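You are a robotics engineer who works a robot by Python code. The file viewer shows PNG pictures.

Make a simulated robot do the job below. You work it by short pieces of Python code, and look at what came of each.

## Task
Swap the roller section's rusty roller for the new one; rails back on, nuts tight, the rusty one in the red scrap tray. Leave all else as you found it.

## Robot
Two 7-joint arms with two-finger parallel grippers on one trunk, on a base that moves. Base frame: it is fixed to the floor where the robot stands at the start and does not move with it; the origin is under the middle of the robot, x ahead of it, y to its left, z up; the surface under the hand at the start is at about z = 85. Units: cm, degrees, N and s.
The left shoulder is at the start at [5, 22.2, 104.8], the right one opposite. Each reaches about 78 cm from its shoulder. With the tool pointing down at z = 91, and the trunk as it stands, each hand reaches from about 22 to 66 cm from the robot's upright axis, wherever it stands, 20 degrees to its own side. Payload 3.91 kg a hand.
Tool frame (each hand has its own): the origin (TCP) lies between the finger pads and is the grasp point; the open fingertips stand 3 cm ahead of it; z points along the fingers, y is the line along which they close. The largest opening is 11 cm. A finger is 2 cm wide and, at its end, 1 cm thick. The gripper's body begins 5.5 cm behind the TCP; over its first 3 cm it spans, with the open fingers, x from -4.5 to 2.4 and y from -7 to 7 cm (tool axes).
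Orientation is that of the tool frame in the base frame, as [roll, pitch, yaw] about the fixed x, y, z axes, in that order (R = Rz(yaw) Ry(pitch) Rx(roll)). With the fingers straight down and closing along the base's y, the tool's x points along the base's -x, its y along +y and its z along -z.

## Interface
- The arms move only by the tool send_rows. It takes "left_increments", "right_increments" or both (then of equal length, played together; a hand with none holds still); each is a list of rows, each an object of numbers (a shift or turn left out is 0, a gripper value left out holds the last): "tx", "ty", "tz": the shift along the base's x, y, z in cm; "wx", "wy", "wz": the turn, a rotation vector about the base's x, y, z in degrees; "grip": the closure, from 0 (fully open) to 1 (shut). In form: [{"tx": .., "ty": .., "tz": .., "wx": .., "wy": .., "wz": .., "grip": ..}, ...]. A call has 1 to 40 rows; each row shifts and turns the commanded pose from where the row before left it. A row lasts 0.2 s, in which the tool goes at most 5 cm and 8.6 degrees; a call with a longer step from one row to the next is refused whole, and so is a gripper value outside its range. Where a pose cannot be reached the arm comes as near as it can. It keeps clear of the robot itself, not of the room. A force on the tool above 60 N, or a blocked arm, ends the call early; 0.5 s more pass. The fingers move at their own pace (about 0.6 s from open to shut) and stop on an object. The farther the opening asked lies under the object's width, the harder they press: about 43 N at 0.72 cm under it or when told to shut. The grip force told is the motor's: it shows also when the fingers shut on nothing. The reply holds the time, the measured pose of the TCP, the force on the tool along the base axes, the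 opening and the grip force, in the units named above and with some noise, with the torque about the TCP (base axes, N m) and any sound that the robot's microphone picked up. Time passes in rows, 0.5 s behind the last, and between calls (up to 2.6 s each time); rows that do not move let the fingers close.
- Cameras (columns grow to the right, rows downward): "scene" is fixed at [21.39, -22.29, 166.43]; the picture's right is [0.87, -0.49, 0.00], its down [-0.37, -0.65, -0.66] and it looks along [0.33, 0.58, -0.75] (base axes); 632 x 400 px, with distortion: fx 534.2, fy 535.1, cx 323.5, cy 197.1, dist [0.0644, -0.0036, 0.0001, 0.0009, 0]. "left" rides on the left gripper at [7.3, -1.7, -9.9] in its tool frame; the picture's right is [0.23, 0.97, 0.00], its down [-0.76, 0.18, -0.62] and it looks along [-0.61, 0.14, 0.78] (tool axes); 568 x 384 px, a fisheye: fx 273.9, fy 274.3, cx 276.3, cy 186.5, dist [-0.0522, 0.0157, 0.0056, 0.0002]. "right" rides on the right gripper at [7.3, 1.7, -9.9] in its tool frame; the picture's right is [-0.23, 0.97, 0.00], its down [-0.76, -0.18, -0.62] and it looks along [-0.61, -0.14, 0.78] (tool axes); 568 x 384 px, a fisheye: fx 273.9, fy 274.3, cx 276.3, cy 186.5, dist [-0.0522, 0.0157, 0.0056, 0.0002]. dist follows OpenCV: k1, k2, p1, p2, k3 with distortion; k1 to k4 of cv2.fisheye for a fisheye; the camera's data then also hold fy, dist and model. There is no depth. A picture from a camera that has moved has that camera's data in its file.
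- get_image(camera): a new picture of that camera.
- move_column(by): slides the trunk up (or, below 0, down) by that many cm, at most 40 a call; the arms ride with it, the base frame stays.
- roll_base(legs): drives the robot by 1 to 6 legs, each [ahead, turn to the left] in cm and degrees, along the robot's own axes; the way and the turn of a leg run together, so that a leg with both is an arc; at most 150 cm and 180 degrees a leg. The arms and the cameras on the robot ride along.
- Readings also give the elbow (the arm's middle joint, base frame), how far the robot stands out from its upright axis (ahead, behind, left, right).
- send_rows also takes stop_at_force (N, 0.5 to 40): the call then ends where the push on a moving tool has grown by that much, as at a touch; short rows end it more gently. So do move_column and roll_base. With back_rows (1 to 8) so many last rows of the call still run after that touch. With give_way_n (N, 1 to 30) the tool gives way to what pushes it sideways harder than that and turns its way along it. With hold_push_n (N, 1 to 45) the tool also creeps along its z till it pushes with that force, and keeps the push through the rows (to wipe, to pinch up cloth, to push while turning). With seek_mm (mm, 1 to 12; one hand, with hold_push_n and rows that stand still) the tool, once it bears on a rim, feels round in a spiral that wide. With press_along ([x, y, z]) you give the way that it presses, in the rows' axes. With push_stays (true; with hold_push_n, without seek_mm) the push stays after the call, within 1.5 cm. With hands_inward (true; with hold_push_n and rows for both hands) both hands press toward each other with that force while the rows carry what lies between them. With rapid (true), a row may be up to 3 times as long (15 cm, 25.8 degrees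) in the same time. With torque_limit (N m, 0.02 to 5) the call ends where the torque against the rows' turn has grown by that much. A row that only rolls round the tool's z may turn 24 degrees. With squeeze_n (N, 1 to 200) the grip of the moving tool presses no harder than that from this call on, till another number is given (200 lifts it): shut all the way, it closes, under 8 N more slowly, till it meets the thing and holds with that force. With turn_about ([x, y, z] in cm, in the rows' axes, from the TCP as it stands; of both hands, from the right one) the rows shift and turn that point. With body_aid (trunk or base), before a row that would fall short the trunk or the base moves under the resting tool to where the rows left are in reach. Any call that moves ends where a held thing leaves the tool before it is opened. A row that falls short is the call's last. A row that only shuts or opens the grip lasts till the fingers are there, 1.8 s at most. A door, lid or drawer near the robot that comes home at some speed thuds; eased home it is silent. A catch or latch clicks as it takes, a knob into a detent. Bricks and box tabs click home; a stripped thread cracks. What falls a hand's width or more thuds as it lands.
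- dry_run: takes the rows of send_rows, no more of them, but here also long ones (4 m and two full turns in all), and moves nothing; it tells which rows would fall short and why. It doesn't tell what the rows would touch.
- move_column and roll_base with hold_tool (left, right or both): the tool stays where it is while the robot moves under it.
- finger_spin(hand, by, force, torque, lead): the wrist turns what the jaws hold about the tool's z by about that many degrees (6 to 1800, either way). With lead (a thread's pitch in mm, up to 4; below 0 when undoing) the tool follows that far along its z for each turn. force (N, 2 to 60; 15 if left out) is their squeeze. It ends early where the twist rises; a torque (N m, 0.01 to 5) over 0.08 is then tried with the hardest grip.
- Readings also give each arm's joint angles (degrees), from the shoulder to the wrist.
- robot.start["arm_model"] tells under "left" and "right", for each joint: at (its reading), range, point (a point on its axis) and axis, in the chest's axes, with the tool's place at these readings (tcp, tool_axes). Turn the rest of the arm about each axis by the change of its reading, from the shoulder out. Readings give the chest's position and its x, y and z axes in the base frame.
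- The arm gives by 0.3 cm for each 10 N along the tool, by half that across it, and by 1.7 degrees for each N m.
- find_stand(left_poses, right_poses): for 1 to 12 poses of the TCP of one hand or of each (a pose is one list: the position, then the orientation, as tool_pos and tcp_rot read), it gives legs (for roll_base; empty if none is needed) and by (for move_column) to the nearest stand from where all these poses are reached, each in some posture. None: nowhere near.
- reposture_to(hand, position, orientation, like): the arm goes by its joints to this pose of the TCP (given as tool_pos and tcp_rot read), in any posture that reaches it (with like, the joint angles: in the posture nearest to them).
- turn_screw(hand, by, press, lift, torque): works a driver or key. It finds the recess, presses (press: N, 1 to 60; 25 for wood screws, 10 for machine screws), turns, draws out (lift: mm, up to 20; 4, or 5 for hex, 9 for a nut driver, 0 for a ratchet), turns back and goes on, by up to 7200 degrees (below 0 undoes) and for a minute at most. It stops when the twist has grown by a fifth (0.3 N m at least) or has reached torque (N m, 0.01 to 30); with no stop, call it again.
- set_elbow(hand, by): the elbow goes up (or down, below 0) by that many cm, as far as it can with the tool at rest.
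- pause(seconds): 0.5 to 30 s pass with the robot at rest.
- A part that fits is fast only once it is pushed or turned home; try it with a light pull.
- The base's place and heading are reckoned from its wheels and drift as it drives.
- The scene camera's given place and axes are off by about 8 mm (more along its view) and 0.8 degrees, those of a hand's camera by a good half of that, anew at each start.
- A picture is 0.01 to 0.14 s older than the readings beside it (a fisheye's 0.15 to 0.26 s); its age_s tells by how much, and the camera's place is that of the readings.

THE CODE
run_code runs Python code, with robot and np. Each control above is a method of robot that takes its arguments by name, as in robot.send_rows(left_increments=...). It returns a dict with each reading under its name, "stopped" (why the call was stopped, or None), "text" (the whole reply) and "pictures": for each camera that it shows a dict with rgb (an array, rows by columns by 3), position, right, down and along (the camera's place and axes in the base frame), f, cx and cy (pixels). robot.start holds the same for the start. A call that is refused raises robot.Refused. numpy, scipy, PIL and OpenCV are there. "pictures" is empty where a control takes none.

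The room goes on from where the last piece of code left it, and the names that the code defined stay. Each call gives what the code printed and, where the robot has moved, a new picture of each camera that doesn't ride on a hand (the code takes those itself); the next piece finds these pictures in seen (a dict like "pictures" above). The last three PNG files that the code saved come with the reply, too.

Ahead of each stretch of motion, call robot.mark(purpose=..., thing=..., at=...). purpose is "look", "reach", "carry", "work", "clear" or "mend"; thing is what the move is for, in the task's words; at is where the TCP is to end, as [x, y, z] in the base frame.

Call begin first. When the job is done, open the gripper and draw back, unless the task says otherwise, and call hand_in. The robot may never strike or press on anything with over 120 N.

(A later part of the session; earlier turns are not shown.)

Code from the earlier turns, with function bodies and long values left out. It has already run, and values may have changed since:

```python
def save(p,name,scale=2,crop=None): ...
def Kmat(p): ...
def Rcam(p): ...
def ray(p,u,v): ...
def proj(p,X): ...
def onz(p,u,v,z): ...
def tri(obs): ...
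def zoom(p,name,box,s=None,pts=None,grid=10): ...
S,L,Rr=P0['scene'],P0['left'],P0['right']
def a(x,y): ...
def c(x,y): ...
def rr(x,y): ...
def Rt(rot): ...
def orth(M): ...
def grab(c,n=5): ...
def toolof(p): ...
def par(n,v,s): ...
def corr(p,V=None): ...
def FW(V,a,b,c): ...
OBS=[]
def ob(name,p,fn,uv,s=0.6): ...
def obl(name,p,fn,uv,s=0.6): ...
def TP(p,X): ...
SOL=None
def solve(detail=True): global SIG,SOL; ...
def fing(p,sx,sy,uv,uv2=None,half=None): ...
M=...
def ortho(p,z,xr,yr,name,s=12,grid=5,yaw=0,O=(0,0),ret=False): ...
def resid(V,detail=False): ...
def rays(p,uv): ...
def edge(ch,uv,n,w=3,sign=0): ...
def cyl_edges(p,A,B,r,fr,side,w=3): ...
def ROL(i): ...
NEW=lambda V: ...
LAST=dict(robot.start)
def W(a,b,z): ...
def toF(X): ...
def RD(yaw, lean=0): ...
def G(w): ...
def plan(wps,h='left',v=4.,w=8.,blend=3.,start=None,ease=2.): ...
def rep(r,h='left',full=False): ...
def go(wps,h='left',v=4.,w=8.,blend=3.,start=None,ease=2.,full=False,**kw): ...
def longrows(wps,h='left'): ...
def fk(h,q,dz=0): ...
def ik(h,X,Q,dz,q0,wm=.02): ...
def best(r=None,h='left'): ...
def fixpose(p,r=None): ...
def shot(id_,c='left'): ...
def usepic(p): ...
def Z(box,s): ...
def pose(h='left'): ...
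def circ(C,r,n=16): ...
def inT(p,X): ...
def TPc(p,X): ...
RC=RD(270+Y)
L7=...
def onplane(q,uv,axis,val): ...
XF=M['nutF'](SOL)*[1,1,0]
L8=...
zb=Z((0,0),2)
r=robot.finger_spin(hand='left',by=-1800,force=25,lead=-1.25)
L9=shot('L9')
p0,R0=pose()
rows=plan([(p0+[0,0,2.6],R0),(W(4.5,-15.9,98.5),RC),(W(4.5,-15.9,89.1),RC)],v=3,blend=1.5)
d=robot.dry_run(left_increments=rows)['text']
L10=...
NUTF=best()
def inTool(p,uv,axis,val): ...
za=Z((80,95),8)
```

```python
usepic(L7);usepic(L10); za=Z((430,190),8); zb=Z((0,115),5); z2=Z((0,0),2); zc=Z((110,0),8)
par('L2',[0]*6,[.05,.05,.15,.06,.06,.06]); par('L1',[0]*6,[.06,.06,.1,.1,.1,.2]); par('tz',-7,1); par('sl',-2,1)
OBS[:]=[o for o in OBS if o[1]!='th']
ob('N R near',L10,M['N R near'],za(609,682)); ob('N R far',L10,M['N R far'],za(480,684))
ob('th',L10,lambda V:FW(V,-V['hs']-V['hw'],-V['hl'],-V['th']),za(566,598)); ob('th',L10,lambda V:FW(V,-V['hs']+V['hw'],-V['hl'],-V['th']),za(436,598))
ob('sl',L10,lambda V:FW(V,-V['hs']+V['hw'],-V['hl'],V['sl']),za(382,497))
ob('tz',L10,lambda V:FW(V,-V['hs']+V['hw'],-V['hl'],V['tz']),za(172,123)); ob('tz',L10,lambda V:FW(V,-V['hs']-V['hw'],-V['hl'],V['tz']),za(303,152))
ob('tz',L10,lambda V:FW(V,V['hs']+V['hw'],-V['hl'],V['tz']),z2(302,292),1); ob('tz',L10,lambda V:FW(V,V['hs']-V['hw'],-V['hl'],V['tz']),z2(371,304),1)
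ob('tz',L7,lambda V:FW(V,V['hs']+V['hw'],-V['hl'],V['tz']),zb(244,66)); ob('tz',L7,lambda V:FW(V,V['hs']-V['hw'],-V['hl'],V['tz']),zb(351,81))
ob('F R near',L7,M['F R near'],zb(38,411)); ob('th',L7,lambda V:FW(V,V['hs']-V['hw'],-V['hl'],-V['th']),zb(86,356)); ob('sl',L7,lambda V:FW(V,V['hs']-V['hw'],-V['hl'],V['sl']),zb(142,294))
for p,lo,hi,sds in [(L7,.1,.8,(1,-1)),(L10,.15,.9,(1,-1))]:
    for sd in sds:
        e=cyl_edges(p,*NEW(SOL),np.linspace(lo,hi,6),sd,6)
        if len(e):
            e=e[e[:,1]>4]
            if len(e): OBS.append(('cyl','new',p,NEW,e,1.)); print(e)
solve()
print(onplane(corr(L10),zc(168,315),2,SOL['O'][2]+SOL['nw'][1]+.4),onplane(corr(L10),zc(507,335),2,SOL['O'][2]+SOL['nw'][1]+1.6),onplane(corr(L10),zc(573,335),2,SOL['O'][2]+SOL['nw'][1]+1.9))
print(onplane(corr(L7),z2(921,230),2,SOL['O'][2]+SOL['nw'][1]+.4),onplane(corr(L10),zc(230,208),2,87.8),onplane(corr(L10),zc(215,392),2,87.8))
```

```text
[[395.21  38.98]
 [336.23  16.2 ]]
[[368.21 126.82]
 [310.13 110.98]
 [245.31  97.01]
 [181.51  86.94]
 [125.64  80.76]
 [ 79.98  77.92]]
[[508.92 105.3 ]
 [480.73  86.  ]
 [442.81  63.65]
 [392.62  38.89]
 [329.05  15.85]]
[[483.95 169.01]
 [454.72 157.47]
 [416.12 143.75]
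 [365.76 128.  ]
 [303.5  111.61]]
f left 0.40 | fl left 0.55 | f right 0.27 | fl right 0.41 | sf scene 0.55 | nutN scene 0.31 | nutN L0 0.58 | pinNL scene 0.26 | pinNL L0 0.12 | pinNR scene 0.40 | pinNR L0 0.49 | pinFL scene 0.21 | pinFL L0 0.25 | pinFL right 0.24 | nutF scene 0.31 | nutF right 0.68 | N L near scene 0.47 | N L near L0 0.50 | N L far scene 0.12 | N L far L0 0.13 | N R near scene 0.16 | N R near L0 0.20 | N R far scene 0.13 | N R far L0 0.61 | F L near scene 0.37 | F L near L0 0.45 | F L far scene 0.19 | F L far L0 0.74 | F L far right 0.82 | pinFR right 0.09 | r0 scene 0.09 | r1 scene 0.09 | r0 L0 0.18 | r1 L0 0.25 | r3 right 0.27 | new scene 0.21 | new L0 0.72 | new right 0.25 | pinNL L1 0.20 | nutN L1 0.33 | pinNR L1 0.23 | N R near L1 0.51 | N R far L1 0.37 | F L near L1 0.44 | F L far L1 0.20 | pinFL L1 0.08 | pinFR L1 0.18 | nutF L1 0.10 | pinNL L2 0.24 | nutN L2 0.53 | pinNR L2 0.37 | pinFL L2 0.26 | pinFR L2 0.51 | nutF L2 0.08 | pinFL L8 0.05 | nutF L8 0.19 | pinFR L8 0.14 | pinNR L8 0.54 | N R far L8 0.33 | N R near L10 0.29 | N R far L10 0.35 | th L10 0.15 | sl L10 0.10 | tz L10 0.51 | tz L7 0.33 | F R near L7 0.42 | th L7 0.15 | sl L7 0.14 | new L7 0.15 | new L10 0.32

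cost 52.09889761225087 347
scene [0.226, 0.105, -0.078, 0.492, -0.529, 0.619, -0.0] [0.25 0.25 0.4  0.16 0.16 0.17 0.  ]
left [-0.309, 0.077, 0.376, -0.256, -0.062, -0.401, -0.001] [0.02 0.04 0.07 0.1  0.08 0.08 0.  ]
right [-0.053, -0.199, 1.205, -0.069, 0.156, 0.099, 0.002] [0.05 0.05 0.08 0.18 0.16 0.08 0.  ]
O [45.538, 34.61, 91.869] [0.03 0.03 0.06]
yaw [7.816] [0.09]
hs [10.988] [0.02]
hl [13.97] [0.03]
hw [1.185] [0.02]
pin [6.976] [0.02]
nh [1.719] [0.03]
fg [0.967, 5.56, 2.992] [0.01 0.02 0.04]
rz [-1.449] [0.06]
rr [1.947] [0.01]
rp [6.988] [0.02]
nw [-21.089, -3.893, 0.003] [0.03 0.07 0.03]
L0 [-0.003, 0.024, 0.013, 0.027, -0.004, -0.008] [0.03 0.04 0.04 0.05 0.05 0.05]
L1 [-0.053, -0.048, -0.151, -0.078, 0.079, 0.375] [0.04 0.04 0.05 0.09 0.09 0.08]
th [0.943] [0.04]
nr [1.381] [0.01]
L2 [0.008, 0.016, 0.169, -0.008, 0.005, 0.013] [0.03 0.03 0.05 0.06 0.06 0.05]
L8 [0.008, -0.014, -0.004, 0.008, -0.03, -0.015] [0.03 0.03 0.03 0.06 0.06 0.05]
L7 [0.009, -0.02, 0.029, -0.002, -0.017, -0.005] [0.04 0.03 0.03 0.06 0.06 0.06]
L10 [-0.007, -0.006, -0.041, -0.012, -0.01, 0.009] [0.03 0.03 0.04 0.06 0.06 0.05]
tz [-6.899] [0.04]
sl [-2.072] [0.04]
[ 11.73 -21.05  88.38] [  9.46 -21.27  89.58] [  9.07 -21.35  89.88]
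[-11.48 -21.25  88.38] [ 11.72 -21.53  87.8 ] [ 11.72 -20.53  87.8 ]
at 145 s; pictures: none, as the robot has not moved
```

```python
Y=SOL['yaw'][0]; RA=RD(90+Y); RB=RD(180+Y); RC=RD(270+Y)
def run(rows,purpose=None,thing=None,at=None,**kw):
    d=robot.dry_run(left_increments=rows)['text']
    if 'fall short' in d: raise Exception(d)
    if purpose: robot.mark(purpose=purpose,thing=thing,at=[float(x) for x in at])
    r=rep(robot.send_rows(left_increments=rows,**kw))
    if r['stopped'] and 'stop_at_force' not in kw and 'torque_limit' not in kw: raise Exception(r['text'])
    return r
p0,R0=pose()
run([{'grip':G(3.8)}],'clear','far rail nut',p0+[0,0,8])
run(plan([(p0+[0,0,9.5],RC),(W(11,0,98.5),RC),(W(11,0,94.3),RC)],v=3.5,blend=2.5,start=(p0,R0))+[{}]*2,'reach','far rail',W(11,0,94.25))
L11=shot('L11')
RAILT=lambda z:[[x,y,z] for x in (7,4,0,-4,-7) for y in (-1.2,0,1.2)]
zoom(L11,'a.png',(180,0,400,250),pts=TPc(L11,RAILT(2.4)))
```

```text
t 145.3 stop: None | pos [52.1, 19.3, 88.62] F [  4.42 -16.06  88.62] rot [179.7, -0.1, -82.5] | f [0.2, 0.2, -0.6] tq [0.0, 0.01, 0.0] | w 3.77 0.1 | j [88.9, 35.7, -83.5, 80.1, 88.3, -95.6, 141.8] {'left_mean force': [0.18, 0.1, -0.01], 'right_mean force': [0.09, 0.37, -0.13], "left joints allow a turn about the tool's z of": [310.0, -30.0]}
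t 148.0 stop: None | pos [56.29, 36.25, 94.33] F [10.87  0.16 94.33] rot [-179.8, 0.3, -81.9] | f [0.2, -0.5, 0.0] tq [-0.01, 0.02, -0.03] | w 3.77 0.0 | j [94.4, 41.9, -80.5, 55.1, 85.2, -102.1, 111.0] {'left_mean force': [0.06, -0.02, 0.17], 'right_mean force': [0.01, -0.71, 0.12], "left joints allow a turn about the tool's z of": [280.0, -60.0]}
L11 cam-derived [56.34 36.17 94.4 ] used [56.32 36.25 94.29] F [10.9   0.16 94.29] [-179.84    0.3   -81.97]
at 148 s; pictures: scene, a.png
```

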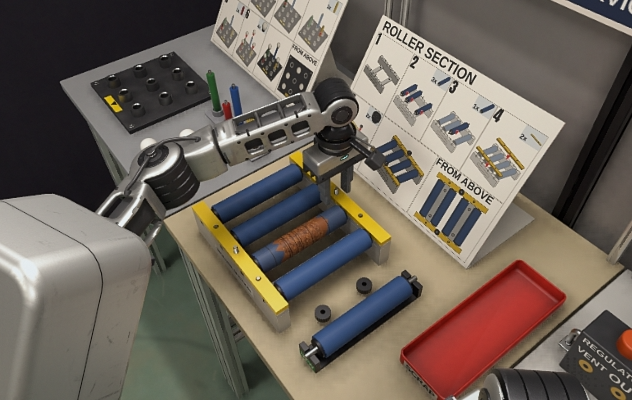

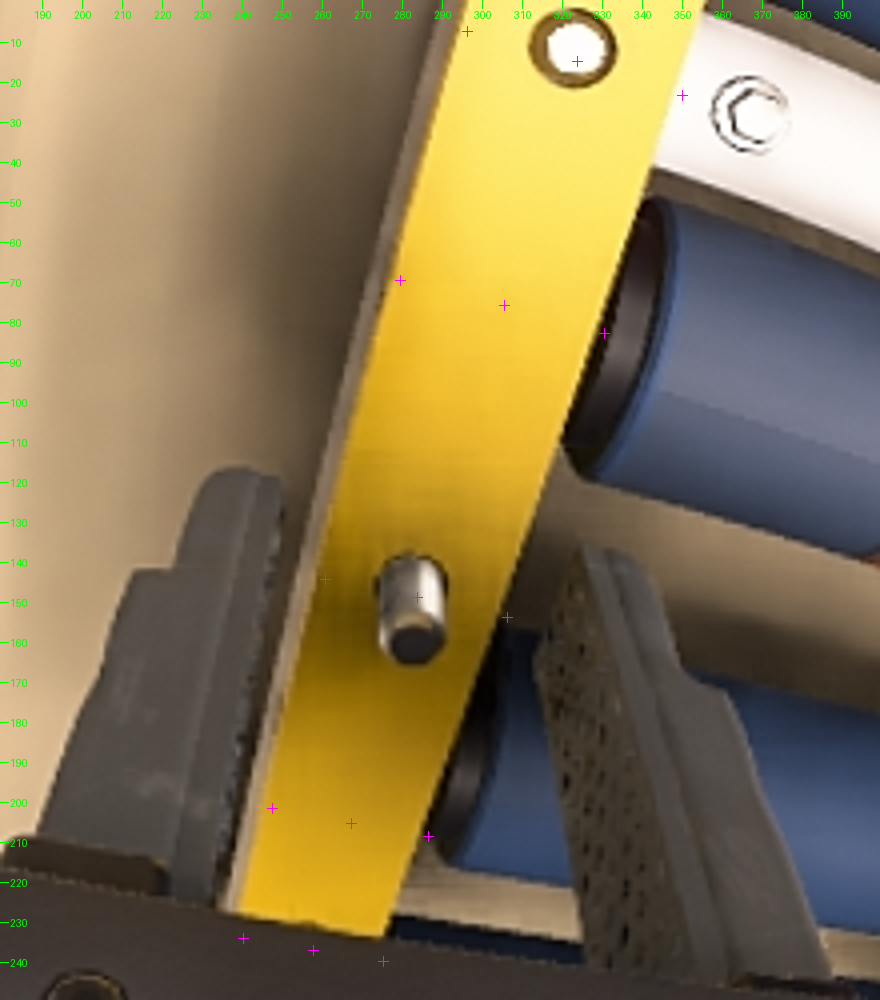

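```python
run([{'tx':.04,'ty':-.04,'tz':-.04,'grip':G(3.2)},{'grip':1},{},{}],squeeze_n=200)
L12=shot('L12'); RAILF=best()
run([{'tz':.3}]+[{'tz':.5}]*5,'carry','far rail',W(0,17.4,88.2),stop_at_force=15)
L13=shot('L13')
zoom(L12,'a.png',(180,0,400,250),pts=TPc(L12,RAILT(2.4))); zoom(L13,'b.png',(180,0,400,250),pts=TPc(L13,RAILT(2.4)))
```

```text
t 149.4 stop: None | pos [56.39, 36.27, 94.15] F [10.98  0.17 94.15] rot [-179.8, 0.3, -81.9] | f [-0.2, -0.6, 0.0] tq [0.02, 0.01, 0.0] | w 2.35 42.6 | j [94.3, 41.7, -80.4, 54.9, 85.2, -102.0, 110.9] {'left_mean force': [-0.45, 0.25, -0.17], 'right_mean force': [0.24, 0.19, -0.01], "left joints allow a turn about the tool's z of": [280.0, -60.0]}
L12 cam-derived [56.42 36.09 94.21] used [56.41 36.2  94.16] F [10.98  0.09 94.16] [-179.83    0.32  -81.91]
t 151.4 stop: None | pos [56.52, 36.01, 97.03] F [11.07 -0.11 97.03] rot [-179.8, 0.4, -81.9] | f [0.7, -0.1, -1.8] tq [0.0, -0.02, 0.01] | w 2.35 42.7 | j [98.4, 39.7, -82.0, 51.5, 86.4, -104.5, 109.8] {"left joints allow a turn about the tool's z of": [280.0, -60.0]}
L13 cam-derived [56.61 35.91 97.15] used [56.58 35.98 97.08] F [11.13 -0.14 97.08] [-179.93    0.35  -81.94]
at 151 s; pictures: scene, a.png, b.png
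```

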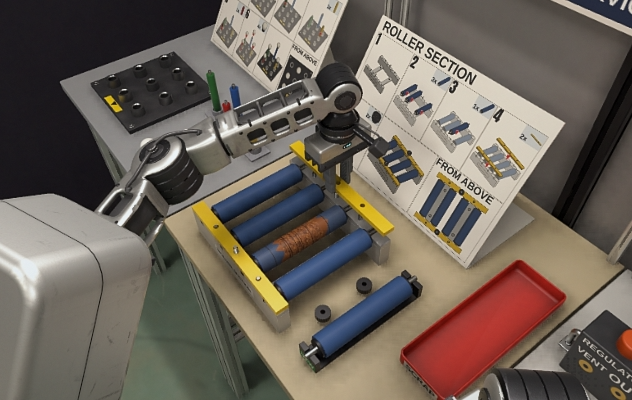

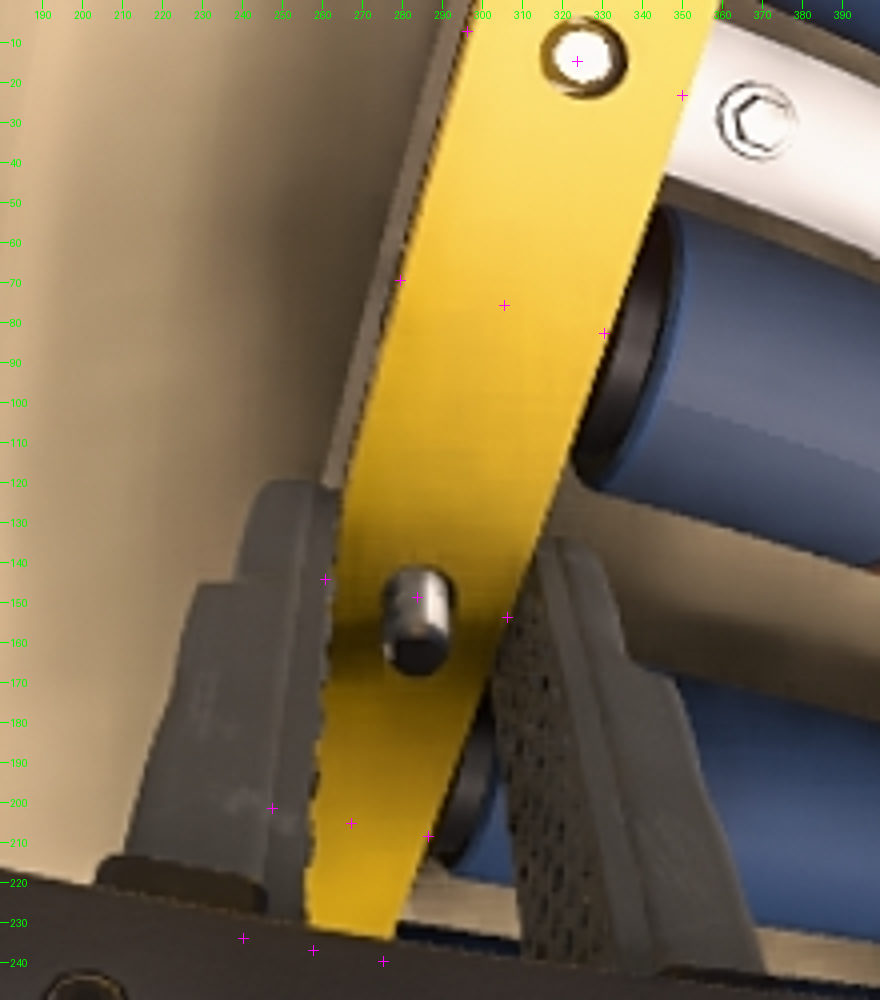

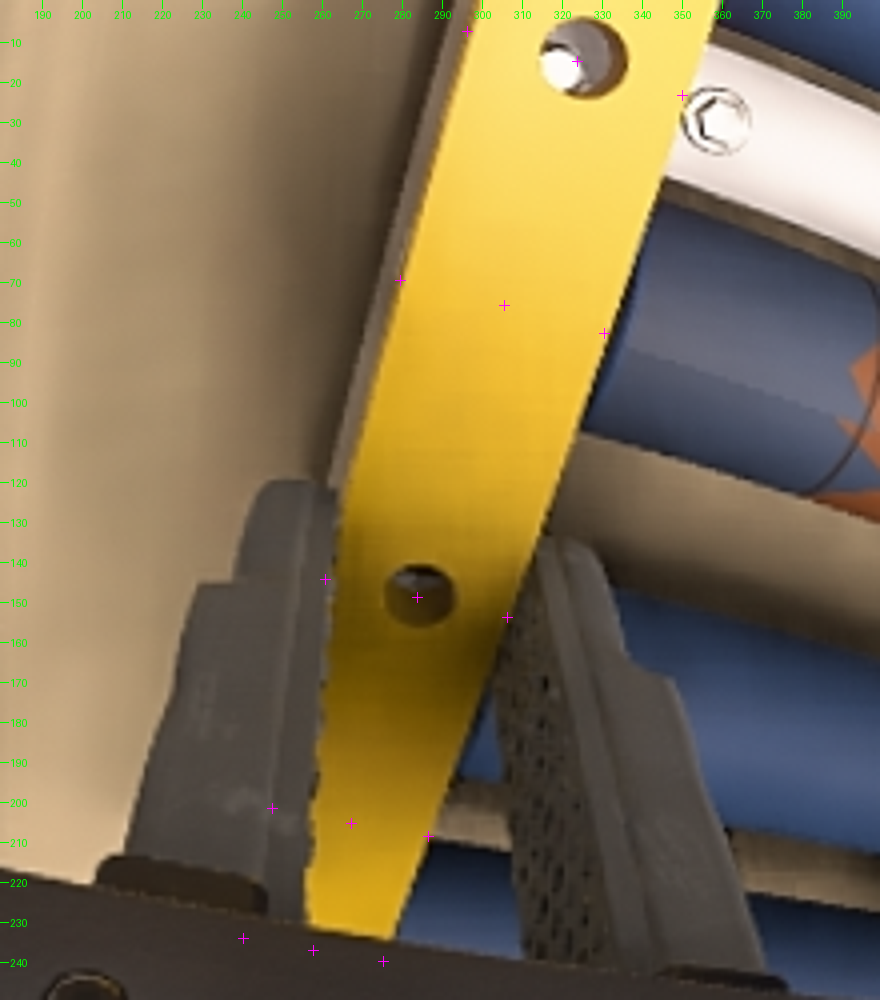

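```python
p0,R0=pose()
run(plan([(p0+[0,0,2],R0),(W(0,17.3,99),RB),(W(0,17.3,88.7),RB)],v=3,w=7.5,blend=1.5),'carry','far rail',W(0,17.3,88.2))
r=run([{'tz':-.1}]*10,stop_at_force=3.5); print(r['text'].splitlines()[-1])
L14=shot('L14'); zoom(L14,'a.png',(0,0,568,384),s=2,pts=TPc(L14,RAILT(2.3)),grid=20)
```

```text
t 155.7 stop: None | pos [43.42, 51.78, 88.74] F [ 0.24 17.3  88.74] rot [-179.9, -0.4, -172.3] | f [0.1, -0.3, -1.8] tq [0.02, -0.01, 0.0] | w 2.35 43.0 | j [91.3, 74.5, -86.5, 75.5, 89.3, -95.1, 8.8] {"left joints allow a turn about the tool's z of": [180.0, -160.0]}
t 158.1 stop: stopped in row 9 (left hand): the force on the tool changed by as much as was asked; the commanded pose now lies on the row's line, as far along as the tool got | pos [43.29, 51.89, 88.22] F [ 0.12 17.43 88.22] rot [-179.9, 0.0, -172.2] | f [-1.0, -0.4, 0.1] tq [-0.02, -0.02, -0.03] | w 2.35 43.6 | j [90.5, 75.3, -86.5, 76.5, 89.3, -93.8, 8.9] {"left joints allow a turn about the tool's z of": [180.0, -160.0], 'stopped in row 9 (left hand)': "the force on the tool changed by as much as was asked; the commanded pose now lies on the row's line, as far along as the tool got"}
stopped in row 9 (left hand): the force on the tool changed by as much as was asked; the commanded pose now lies on the row's line, as far along as the tool got
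L14 cam-derived [43.25 51.84 88.21] used [43.29 51.88 88.21] F [ 0.12 17.41 88.21] [-179.95    0.09 -172.27]
at 158 s; pictures: scene, a.png
```

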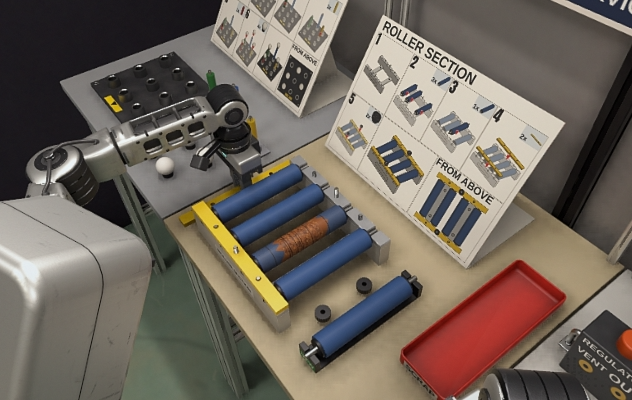

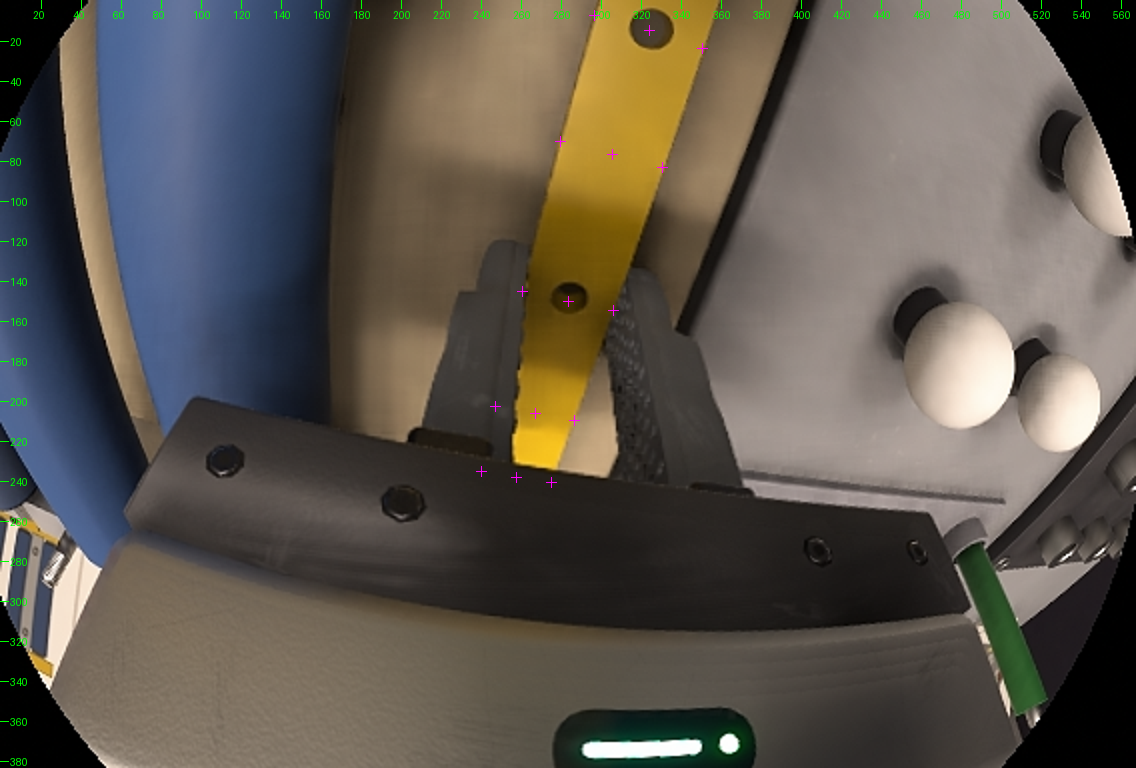

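```python
def rep(r,h='left',full=False):
    LAST.update(r)
    if full: print(r['text']); return r
    print('t',r.get('time_s'),'stop:',(r['stopped'] or '')[:90],'| F',toF(best(r,h)[0]),'rot',r[h+'_tcp_rot'],'| f',r.get(h+'_mean force',r[h+'_ft_force']),'tq',r[h+'_ft_torque'],'| w',r[h+'_grip_width'],r[h+'_grip_force'],'| j',r[h+'_joint angles'],{k:r[k] for k in r if k not in robot.start and 'mean force' not in k and 'allow' not in k and 'stopped in' not in k})
    return r
RAILF_T=best(); p0,R0=pose()
run([{'grip':G(3.7)}],'clear','far rail',p0+[0,0,9])
run(plan([(p0+[0,0,6],RB),(p0+[0,-1,10.5],RD(180+Y-8)),(W(-11,0,98.7),RD(90+Y+4)),(W(-11,0,97),RA),(W(-11,0,94.2),RA)],v=3.5,blend=2.5,start=(p0,R0))+[{}]*2,'reach','near rail',W(-11,0,94.2))
L15=shot('L15'); zoom(L15,'a.png',(180,0,400,250),pts=TPc(L15,RAILT(2.35)))
```

```text
t 158.7 stop:  | F [ 0.15 17.41 88.18] rot [179.9, -0.4, -172.2] | f [-0.41, 0.52, -0.21] tq [0.01, 0.02, -0.01] | w 3.68 0.0 | j [90.5, 75.0, -86.6, 76.3, 89.1, -94.2, 8.9] {}
t 162.5 stop:  | F [-11.06   0.07  93.99] rot [179.7, -0.5, 97.8] | f [0.56, -0.4, -0.67] tq [-0.01, -0.02, 0.04] | w 3.68 0.0 | j [94.9, 78.2, -78.9, 121.0, 98.7, -103.3, -38.4] {}
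L15 cam-derived [34.49 33.11 94.2 ] used [34.56 33.16 94.03] F [-11.07   0.06  94.03] [179.7   -0.39  97.85]
at 163 s; pictures: scene, a.png
```

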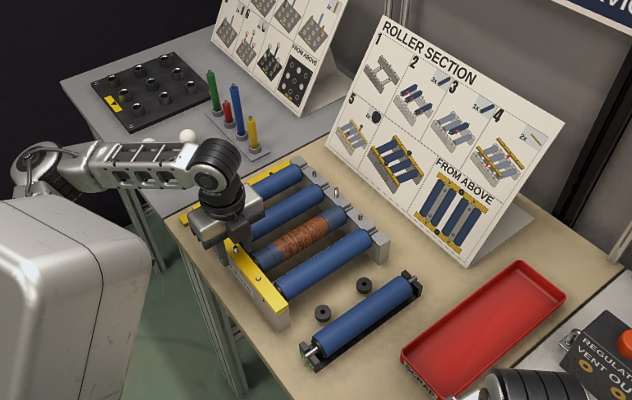

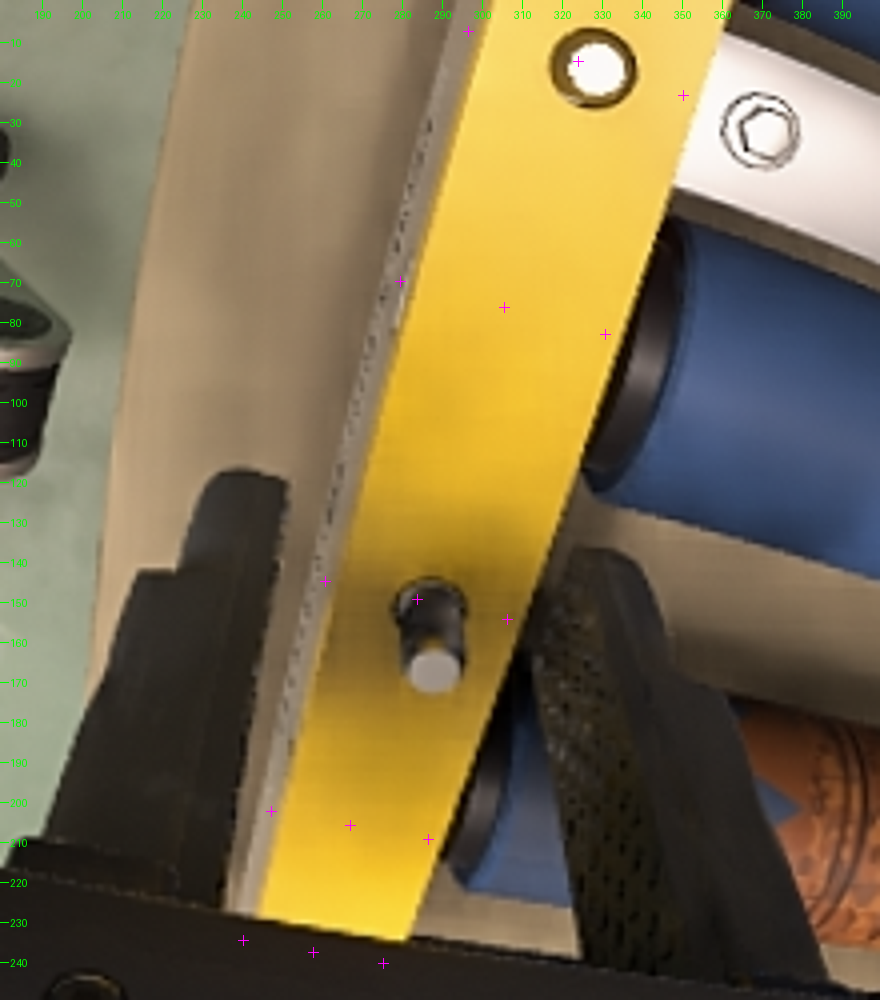

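```python
def dF(a,b,z):
    y=np.radians(Y); return np.array([a*np.cos(y)-b*np.sin(y),a*np.sin(y)+b*np.cos(y),z])
def row(d=(0,0,0),rv=(0,0,0),**k): return dict(zip(['tx','ty','tz','wx','wy','wz'],[round(float(x),4) for x in np.r_[d,rv]]),**k)
rv=(RA*best()[1].inv()).as_rotvec(degrees=True)*.75
run([row(dF(.1,-.03,.2),rv,grip=G(3.2)),{'grip':1},{},{}])
L16=shot('L16'); RAILN=best()
run([{'tz':.3}]+[{'tz':.5}]*5,'carry','near rail',W(-2,-26.8,88.2),stop_at_force=15)
L17=shot('L17')
zoom(L16,'a.png',(180,0,400,250),pts=TPc(L16,RAILT(2.35))); zoom(L17,'b.png',(180,0,400,250),pts=TPc(L17,RAILT(2.35)))
S17=grab('scene'); ortho(S17,87.2,(-20,35),(-45,-10),'c.png',s=18,grid=2,yaw=Y,O=SOL['O'])
```

```text
t 163.6 stop:  | F [-10.96   0.02  94.29] rot [-179.9, -0.1, 97.8] | f [-0.14, 0.1, -0.14] tq [0.01, 0.03, -0.02] | w 2.35 42.7 | j [95.1, 77.9, -78.6, 120.3, 99.3, -103.6, -38.6] {}
L16 cam-derived [34.66 33.03 94.32] used [34.68 33.11 94.29] F [-10.96  -0.    94.29] [179.98   0.09  97.89]
t 165.2 stop:  | F [-10.98   0.05  96.98] rot [-179.9, -0.1, 97.8] | f [-0.6, 0.4, -1.6] tq [-0.02, -0.05, -0.02] | w 2.35 42.6 | j [97.6, 76.5, -76.1, 118.4, 102.1, -107.8, -38.1] {}
L17 cam-derived [34.69 33.17 97.  ] used [34.66 33.17 96.98] F [-10.97   0.05  96.98] [180.     0.01  97.85]
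at 165 s; pictures: scene, a.png, b.png, c.png
```

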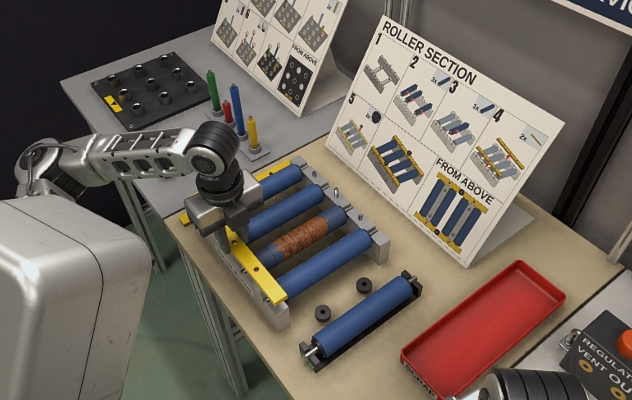

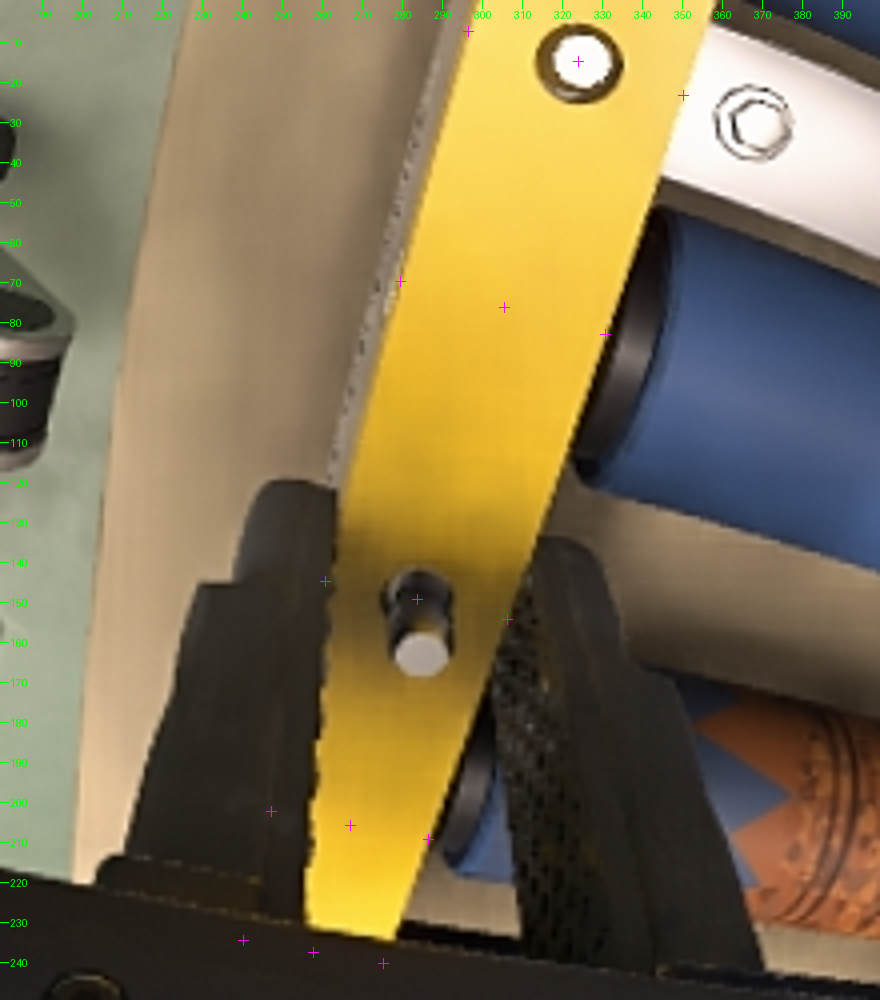

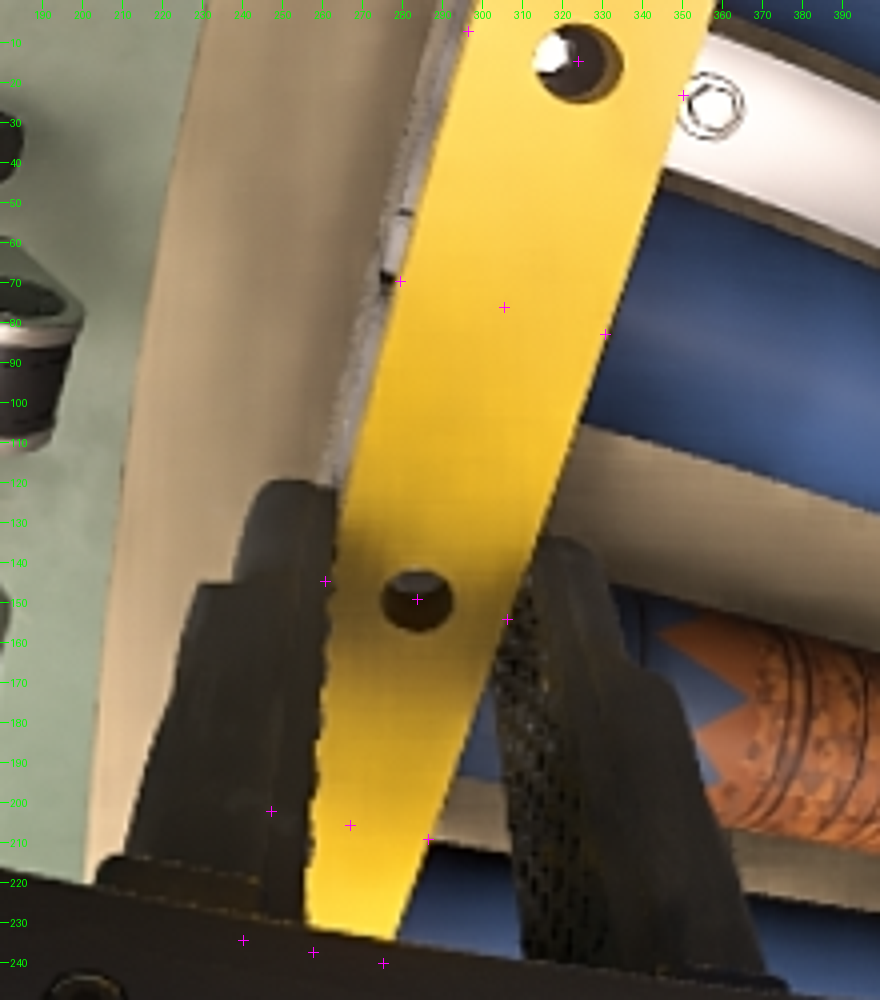

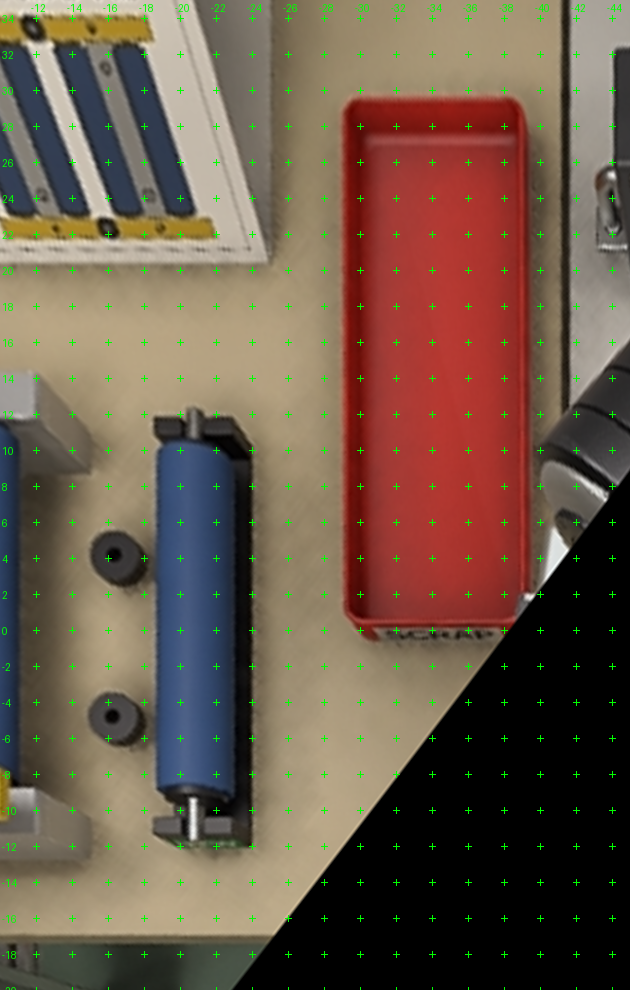

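```python
p0,R0=pose()
run(plan([(p0+[0,0,2],R0),(W(-1.6,-26.7,98),RB),(W(-1.6,-26.7,88.8),RB)],v=3,w=7.5,blend=1.5),'carry','near rail',W(-1.6,-26.7,88.3))
r=run([{'tz':-.1}]*10,stop_at_force=3.5)
L18=shot('L18'); zoom(L18,'a.png',(0,0,568,384),s=2,pts=TPc(L18,RAILT(2.3)),grid=20)
S18=grab('scene'); zoom(S18,'b.png',(180,135,430,385))
```

```text
t 169.2 stop:  | F [ -1.7 -26.8  88.9] rot [179.9, 0.1, -172.6] | f [0.1, 0.1, -1.9] tq [0.03, -0.04, 0.01] | w 2.35 43.2 | j [94.7, 24.6, -91.2, 88.3, 94.1, -90.8, 71.1] {}
t 171.7 stop: stopped in row 10 (left hand): the force on the tool changed by as much as was asked; the  | F [ -1.69 -26.79  88.26] rot [180.0, -0.1, -172.0] | f [0.4, 0.6, -0.3] tq [0.02, 0.04, 0.0] | w 2.35 42.8 | j [94.3, 24.4, -92.1, 88.0, 94.0, -89.8, 71.4] {}
L18 cam-derived [47.48  7.78 88.27] used [47.51  7.83 88.27] F [ -1.69 -26.8   88.27] [ 180.     -0.   -171.97]
at 172 s; pictures: scene, a.png, b.png
```

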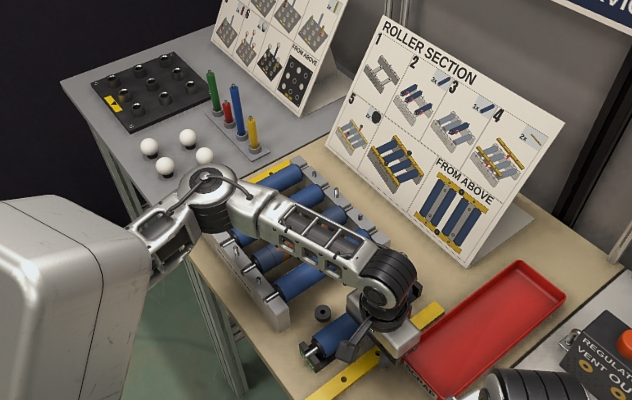

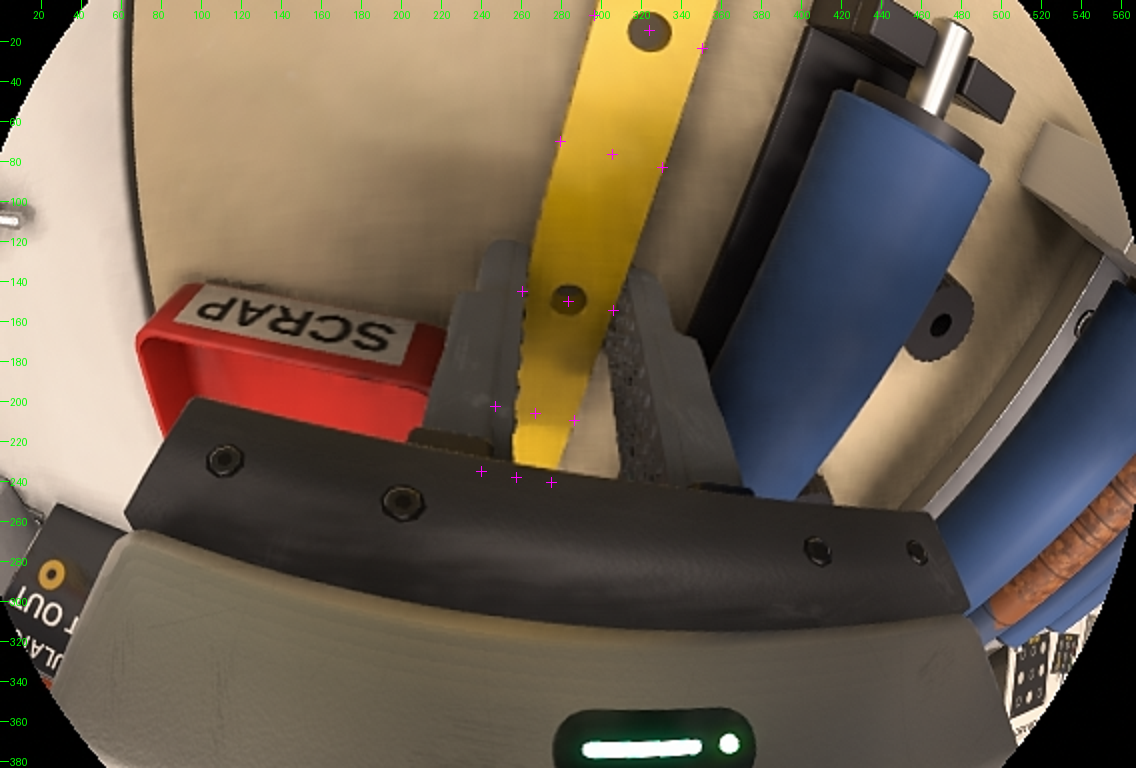

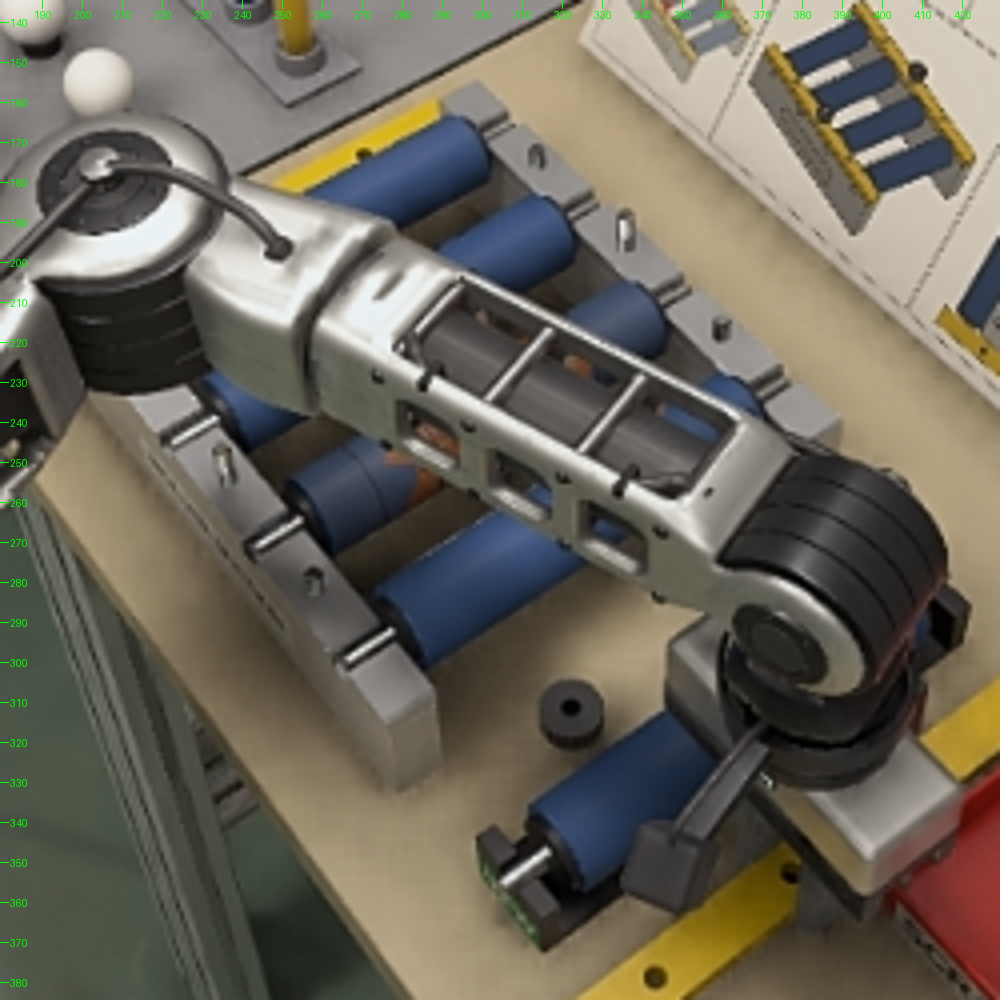

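```python
RAILN_T=best(); p0,R0=pose(); RL=RD(180+Y,20)
run([{'grip':G(3.3)}],'clear','near rail',p0+[0,0,9])
run(plan([(p0+[0,0,5.5],RB,3.3),(p0+[0,1,10],RD(180+Y,2),3.6),(W(-1.6,-3.5,98.5),RL,5.2),(W(-.58,-3.5,91.95),RL,5.2)],v=3.5,blend=2.5,start=(p0,R0))+[{}]*2,'reach','rusty roller',W(-.58,-3.5,91.95))
L19=shot('L19')
def cylpts(p,A,B,r,fr=np.linspace(0,1,10)):
    q=corr(p); ax=(B-A)/np.linalg.norm(B-A); o=[]
    for f in fr:
        C=A+(B-A)*f; v=q['position']-C; v-=ax*(v@ax); d=np.linalg.norm(v); v/=d
        for sd in (1,-1): o.append(C+r*(v*r/d+np.cross(ax,v)*sd*np.sqrt(1-(r/d)**2)))
    return proj(q,o)
zoom(L19,'a.png',(0,0,568,384),s=2,pts=np.r_[cylpts(L19,*ROL(2)(SOL)),cylpts(L19,*ROL(1)(SOL)),cylpts(L19,*ROL(3)(SOL))],grid=20)
```

```text
t 172.2 stop:  | F [ -1.64 -26.74  88.19] rot [180.0, -0.1, -172.0] | f [-0.15, 0.15, 0.48] tq [0.0, -0.02, 0.02] | w 3.28 0.0 | j [94.3, 24.5, -92.1, 87.9, 94.0, -89.8, 71.3] {}
t 175.3 stop:  | F [-0.51 -3.35 91.78] rot [-179.9, 20.1, -172.2] | f [-0.34, 0.18, 0.09] tq [0.02, 0.03, 0.02] | w 5.15 0.0 | j [97.0, 69.1, -89.4, 114.1, 79.1, -83.2, 53.1] {}
L19 cam-derived [45.4  31.15 91.79] used [45.47 31.21 91.78] F [-0.53 -3.36 91.78] [-179.92   20.27 -172.16]
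at 175 s; pictures: scene, a.png
```

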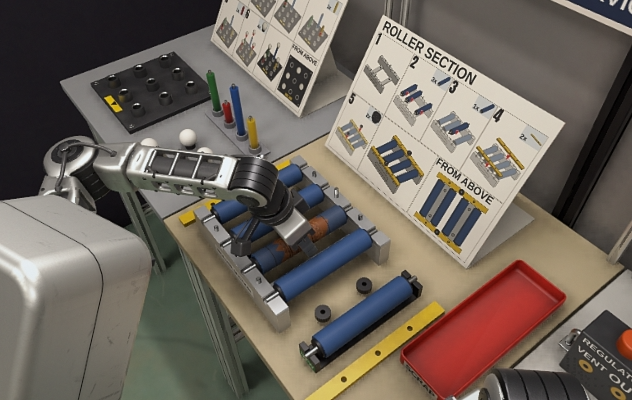

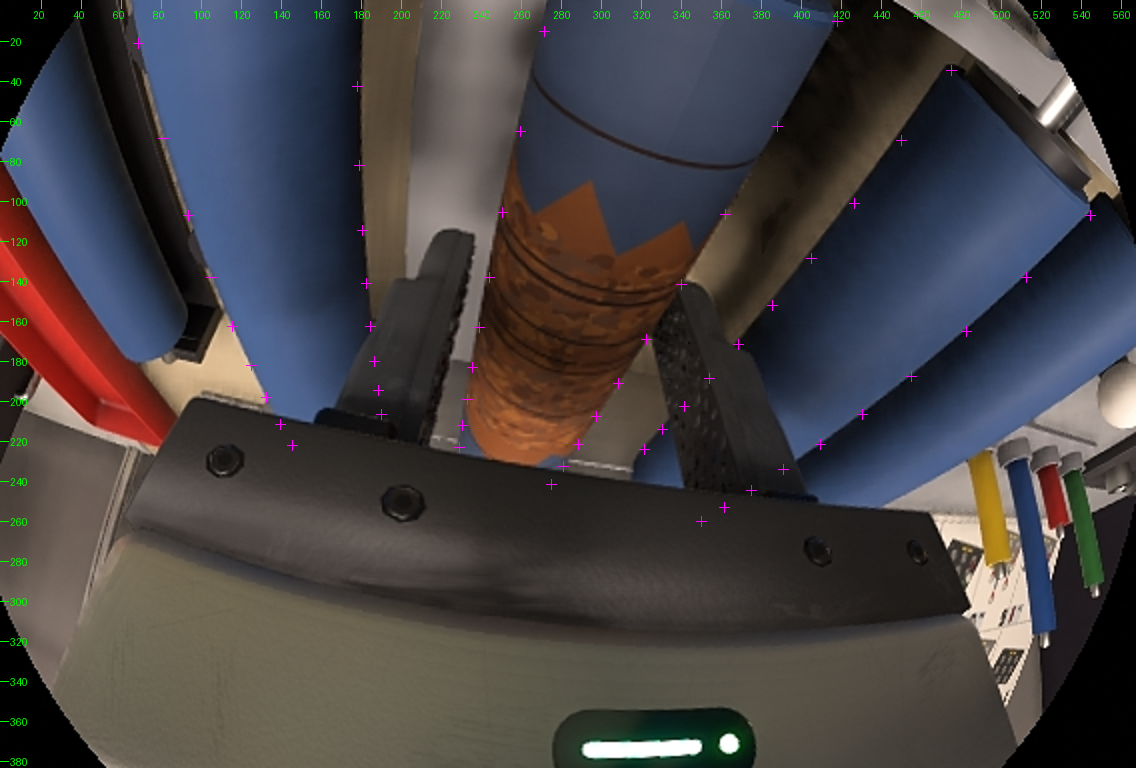

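```python
run([row(dF(0,-.1,.12),grip=G(4.6)),{'grip':1},{},{}])
RUST=best()
run([{'tz':.3}]+[{'tz':.5}]*3,'carry','rusty roller',W(14.3,-34.15,88.8),stop_at_force=20)
p0,R0=pose()
rows=plan([(p0+[0,0,4.3],RL),(W(12.5,-33.5,96.5),RL),(W(14.3,-34.15,93),RL),(W(14.3,-34.15,89.5),RL)],v=3.5,blend=2.5)
print(robot.dry_run(left_increments=rows+[{'tz':-1.5}])['text'])
```

```text
t 176.9 stop:  | F [-0.44 -3.46 91.79] rot [179.9, 20.0, -172.4] | f [0.23, -0.31, -0.06] tq [0.0, -0.01, 0.06] | w 3.94 42.9 | j [97.0, 68.8, -89.3, 113.9, 79.2, -83.5, 53.0] {}
t 178.7 stop:  | F [-0.42 -3.66 93.85] rot [179.9, 20.0, -172.4] | f [0.0, 0.2, -3.9] tq [0.01, 0.03, -0.01] | w 3.94 42.3 | j [98.8, 68.0, -87.5, 113.1, 81.2, -86.3, 52.6] {}
every row is in reach
at 179 s; pictures: scene
```

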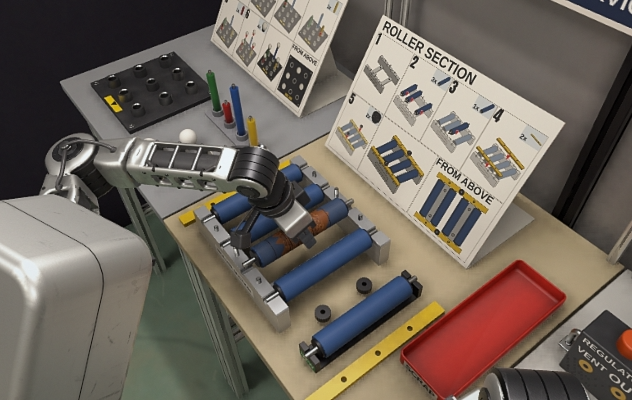

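```python
run(plan([(p0+[0,0,4.3],RL),(W(12.5,-33.5,96.5),RL),(W(14.4,-34.15,93),RL),(W(14.4,-34.15,89.3),RL)],v=3.5,blend=2.5))
run([{'tz':-.13}]*10,stop_at_force=6)
L20=shot('L20'); zoom(L20,'a.png',(0,0,568,384),s=2,grid=20)
S20=grab('scene'); zoom(S20,'b.png',(380,200,600,400))
```

```text
t 182.1 stop:  | F [ 14.29 -34.02  89.08] rot [-179.8, 20.1, -172.2] | f [-0.6, 0.2, -3.7] tq [0.0, 0.04, 0.0] | w 3.94 43.0 | j [92.9, -2.1, -92.4, 38.2, 78.7, -77.3, 49.7] {}
t 184.1 stop: stopped in row 7 (left hand): the force on the tool changed by as much as was asked; the c | F [ 14.16 -34.04  88.73] rot [-179.8, 20.2, -172.3] | f [0.3, 0.6, -1.6] tq [0.02, -0.02, 0.01] | w 3.94 43.2 | j [92.5, -2.0, -92.3, 38.6, 78.3, -77.1, 49.9] {}
L20 cam-derived [64.26  3.   88.81] used [64.21  2.85 88.74] F [ 14.18 -34.    88.74] [-179.88   20.2  -172.23]
at 184 s; pictures: scene, a.png, b.png
```

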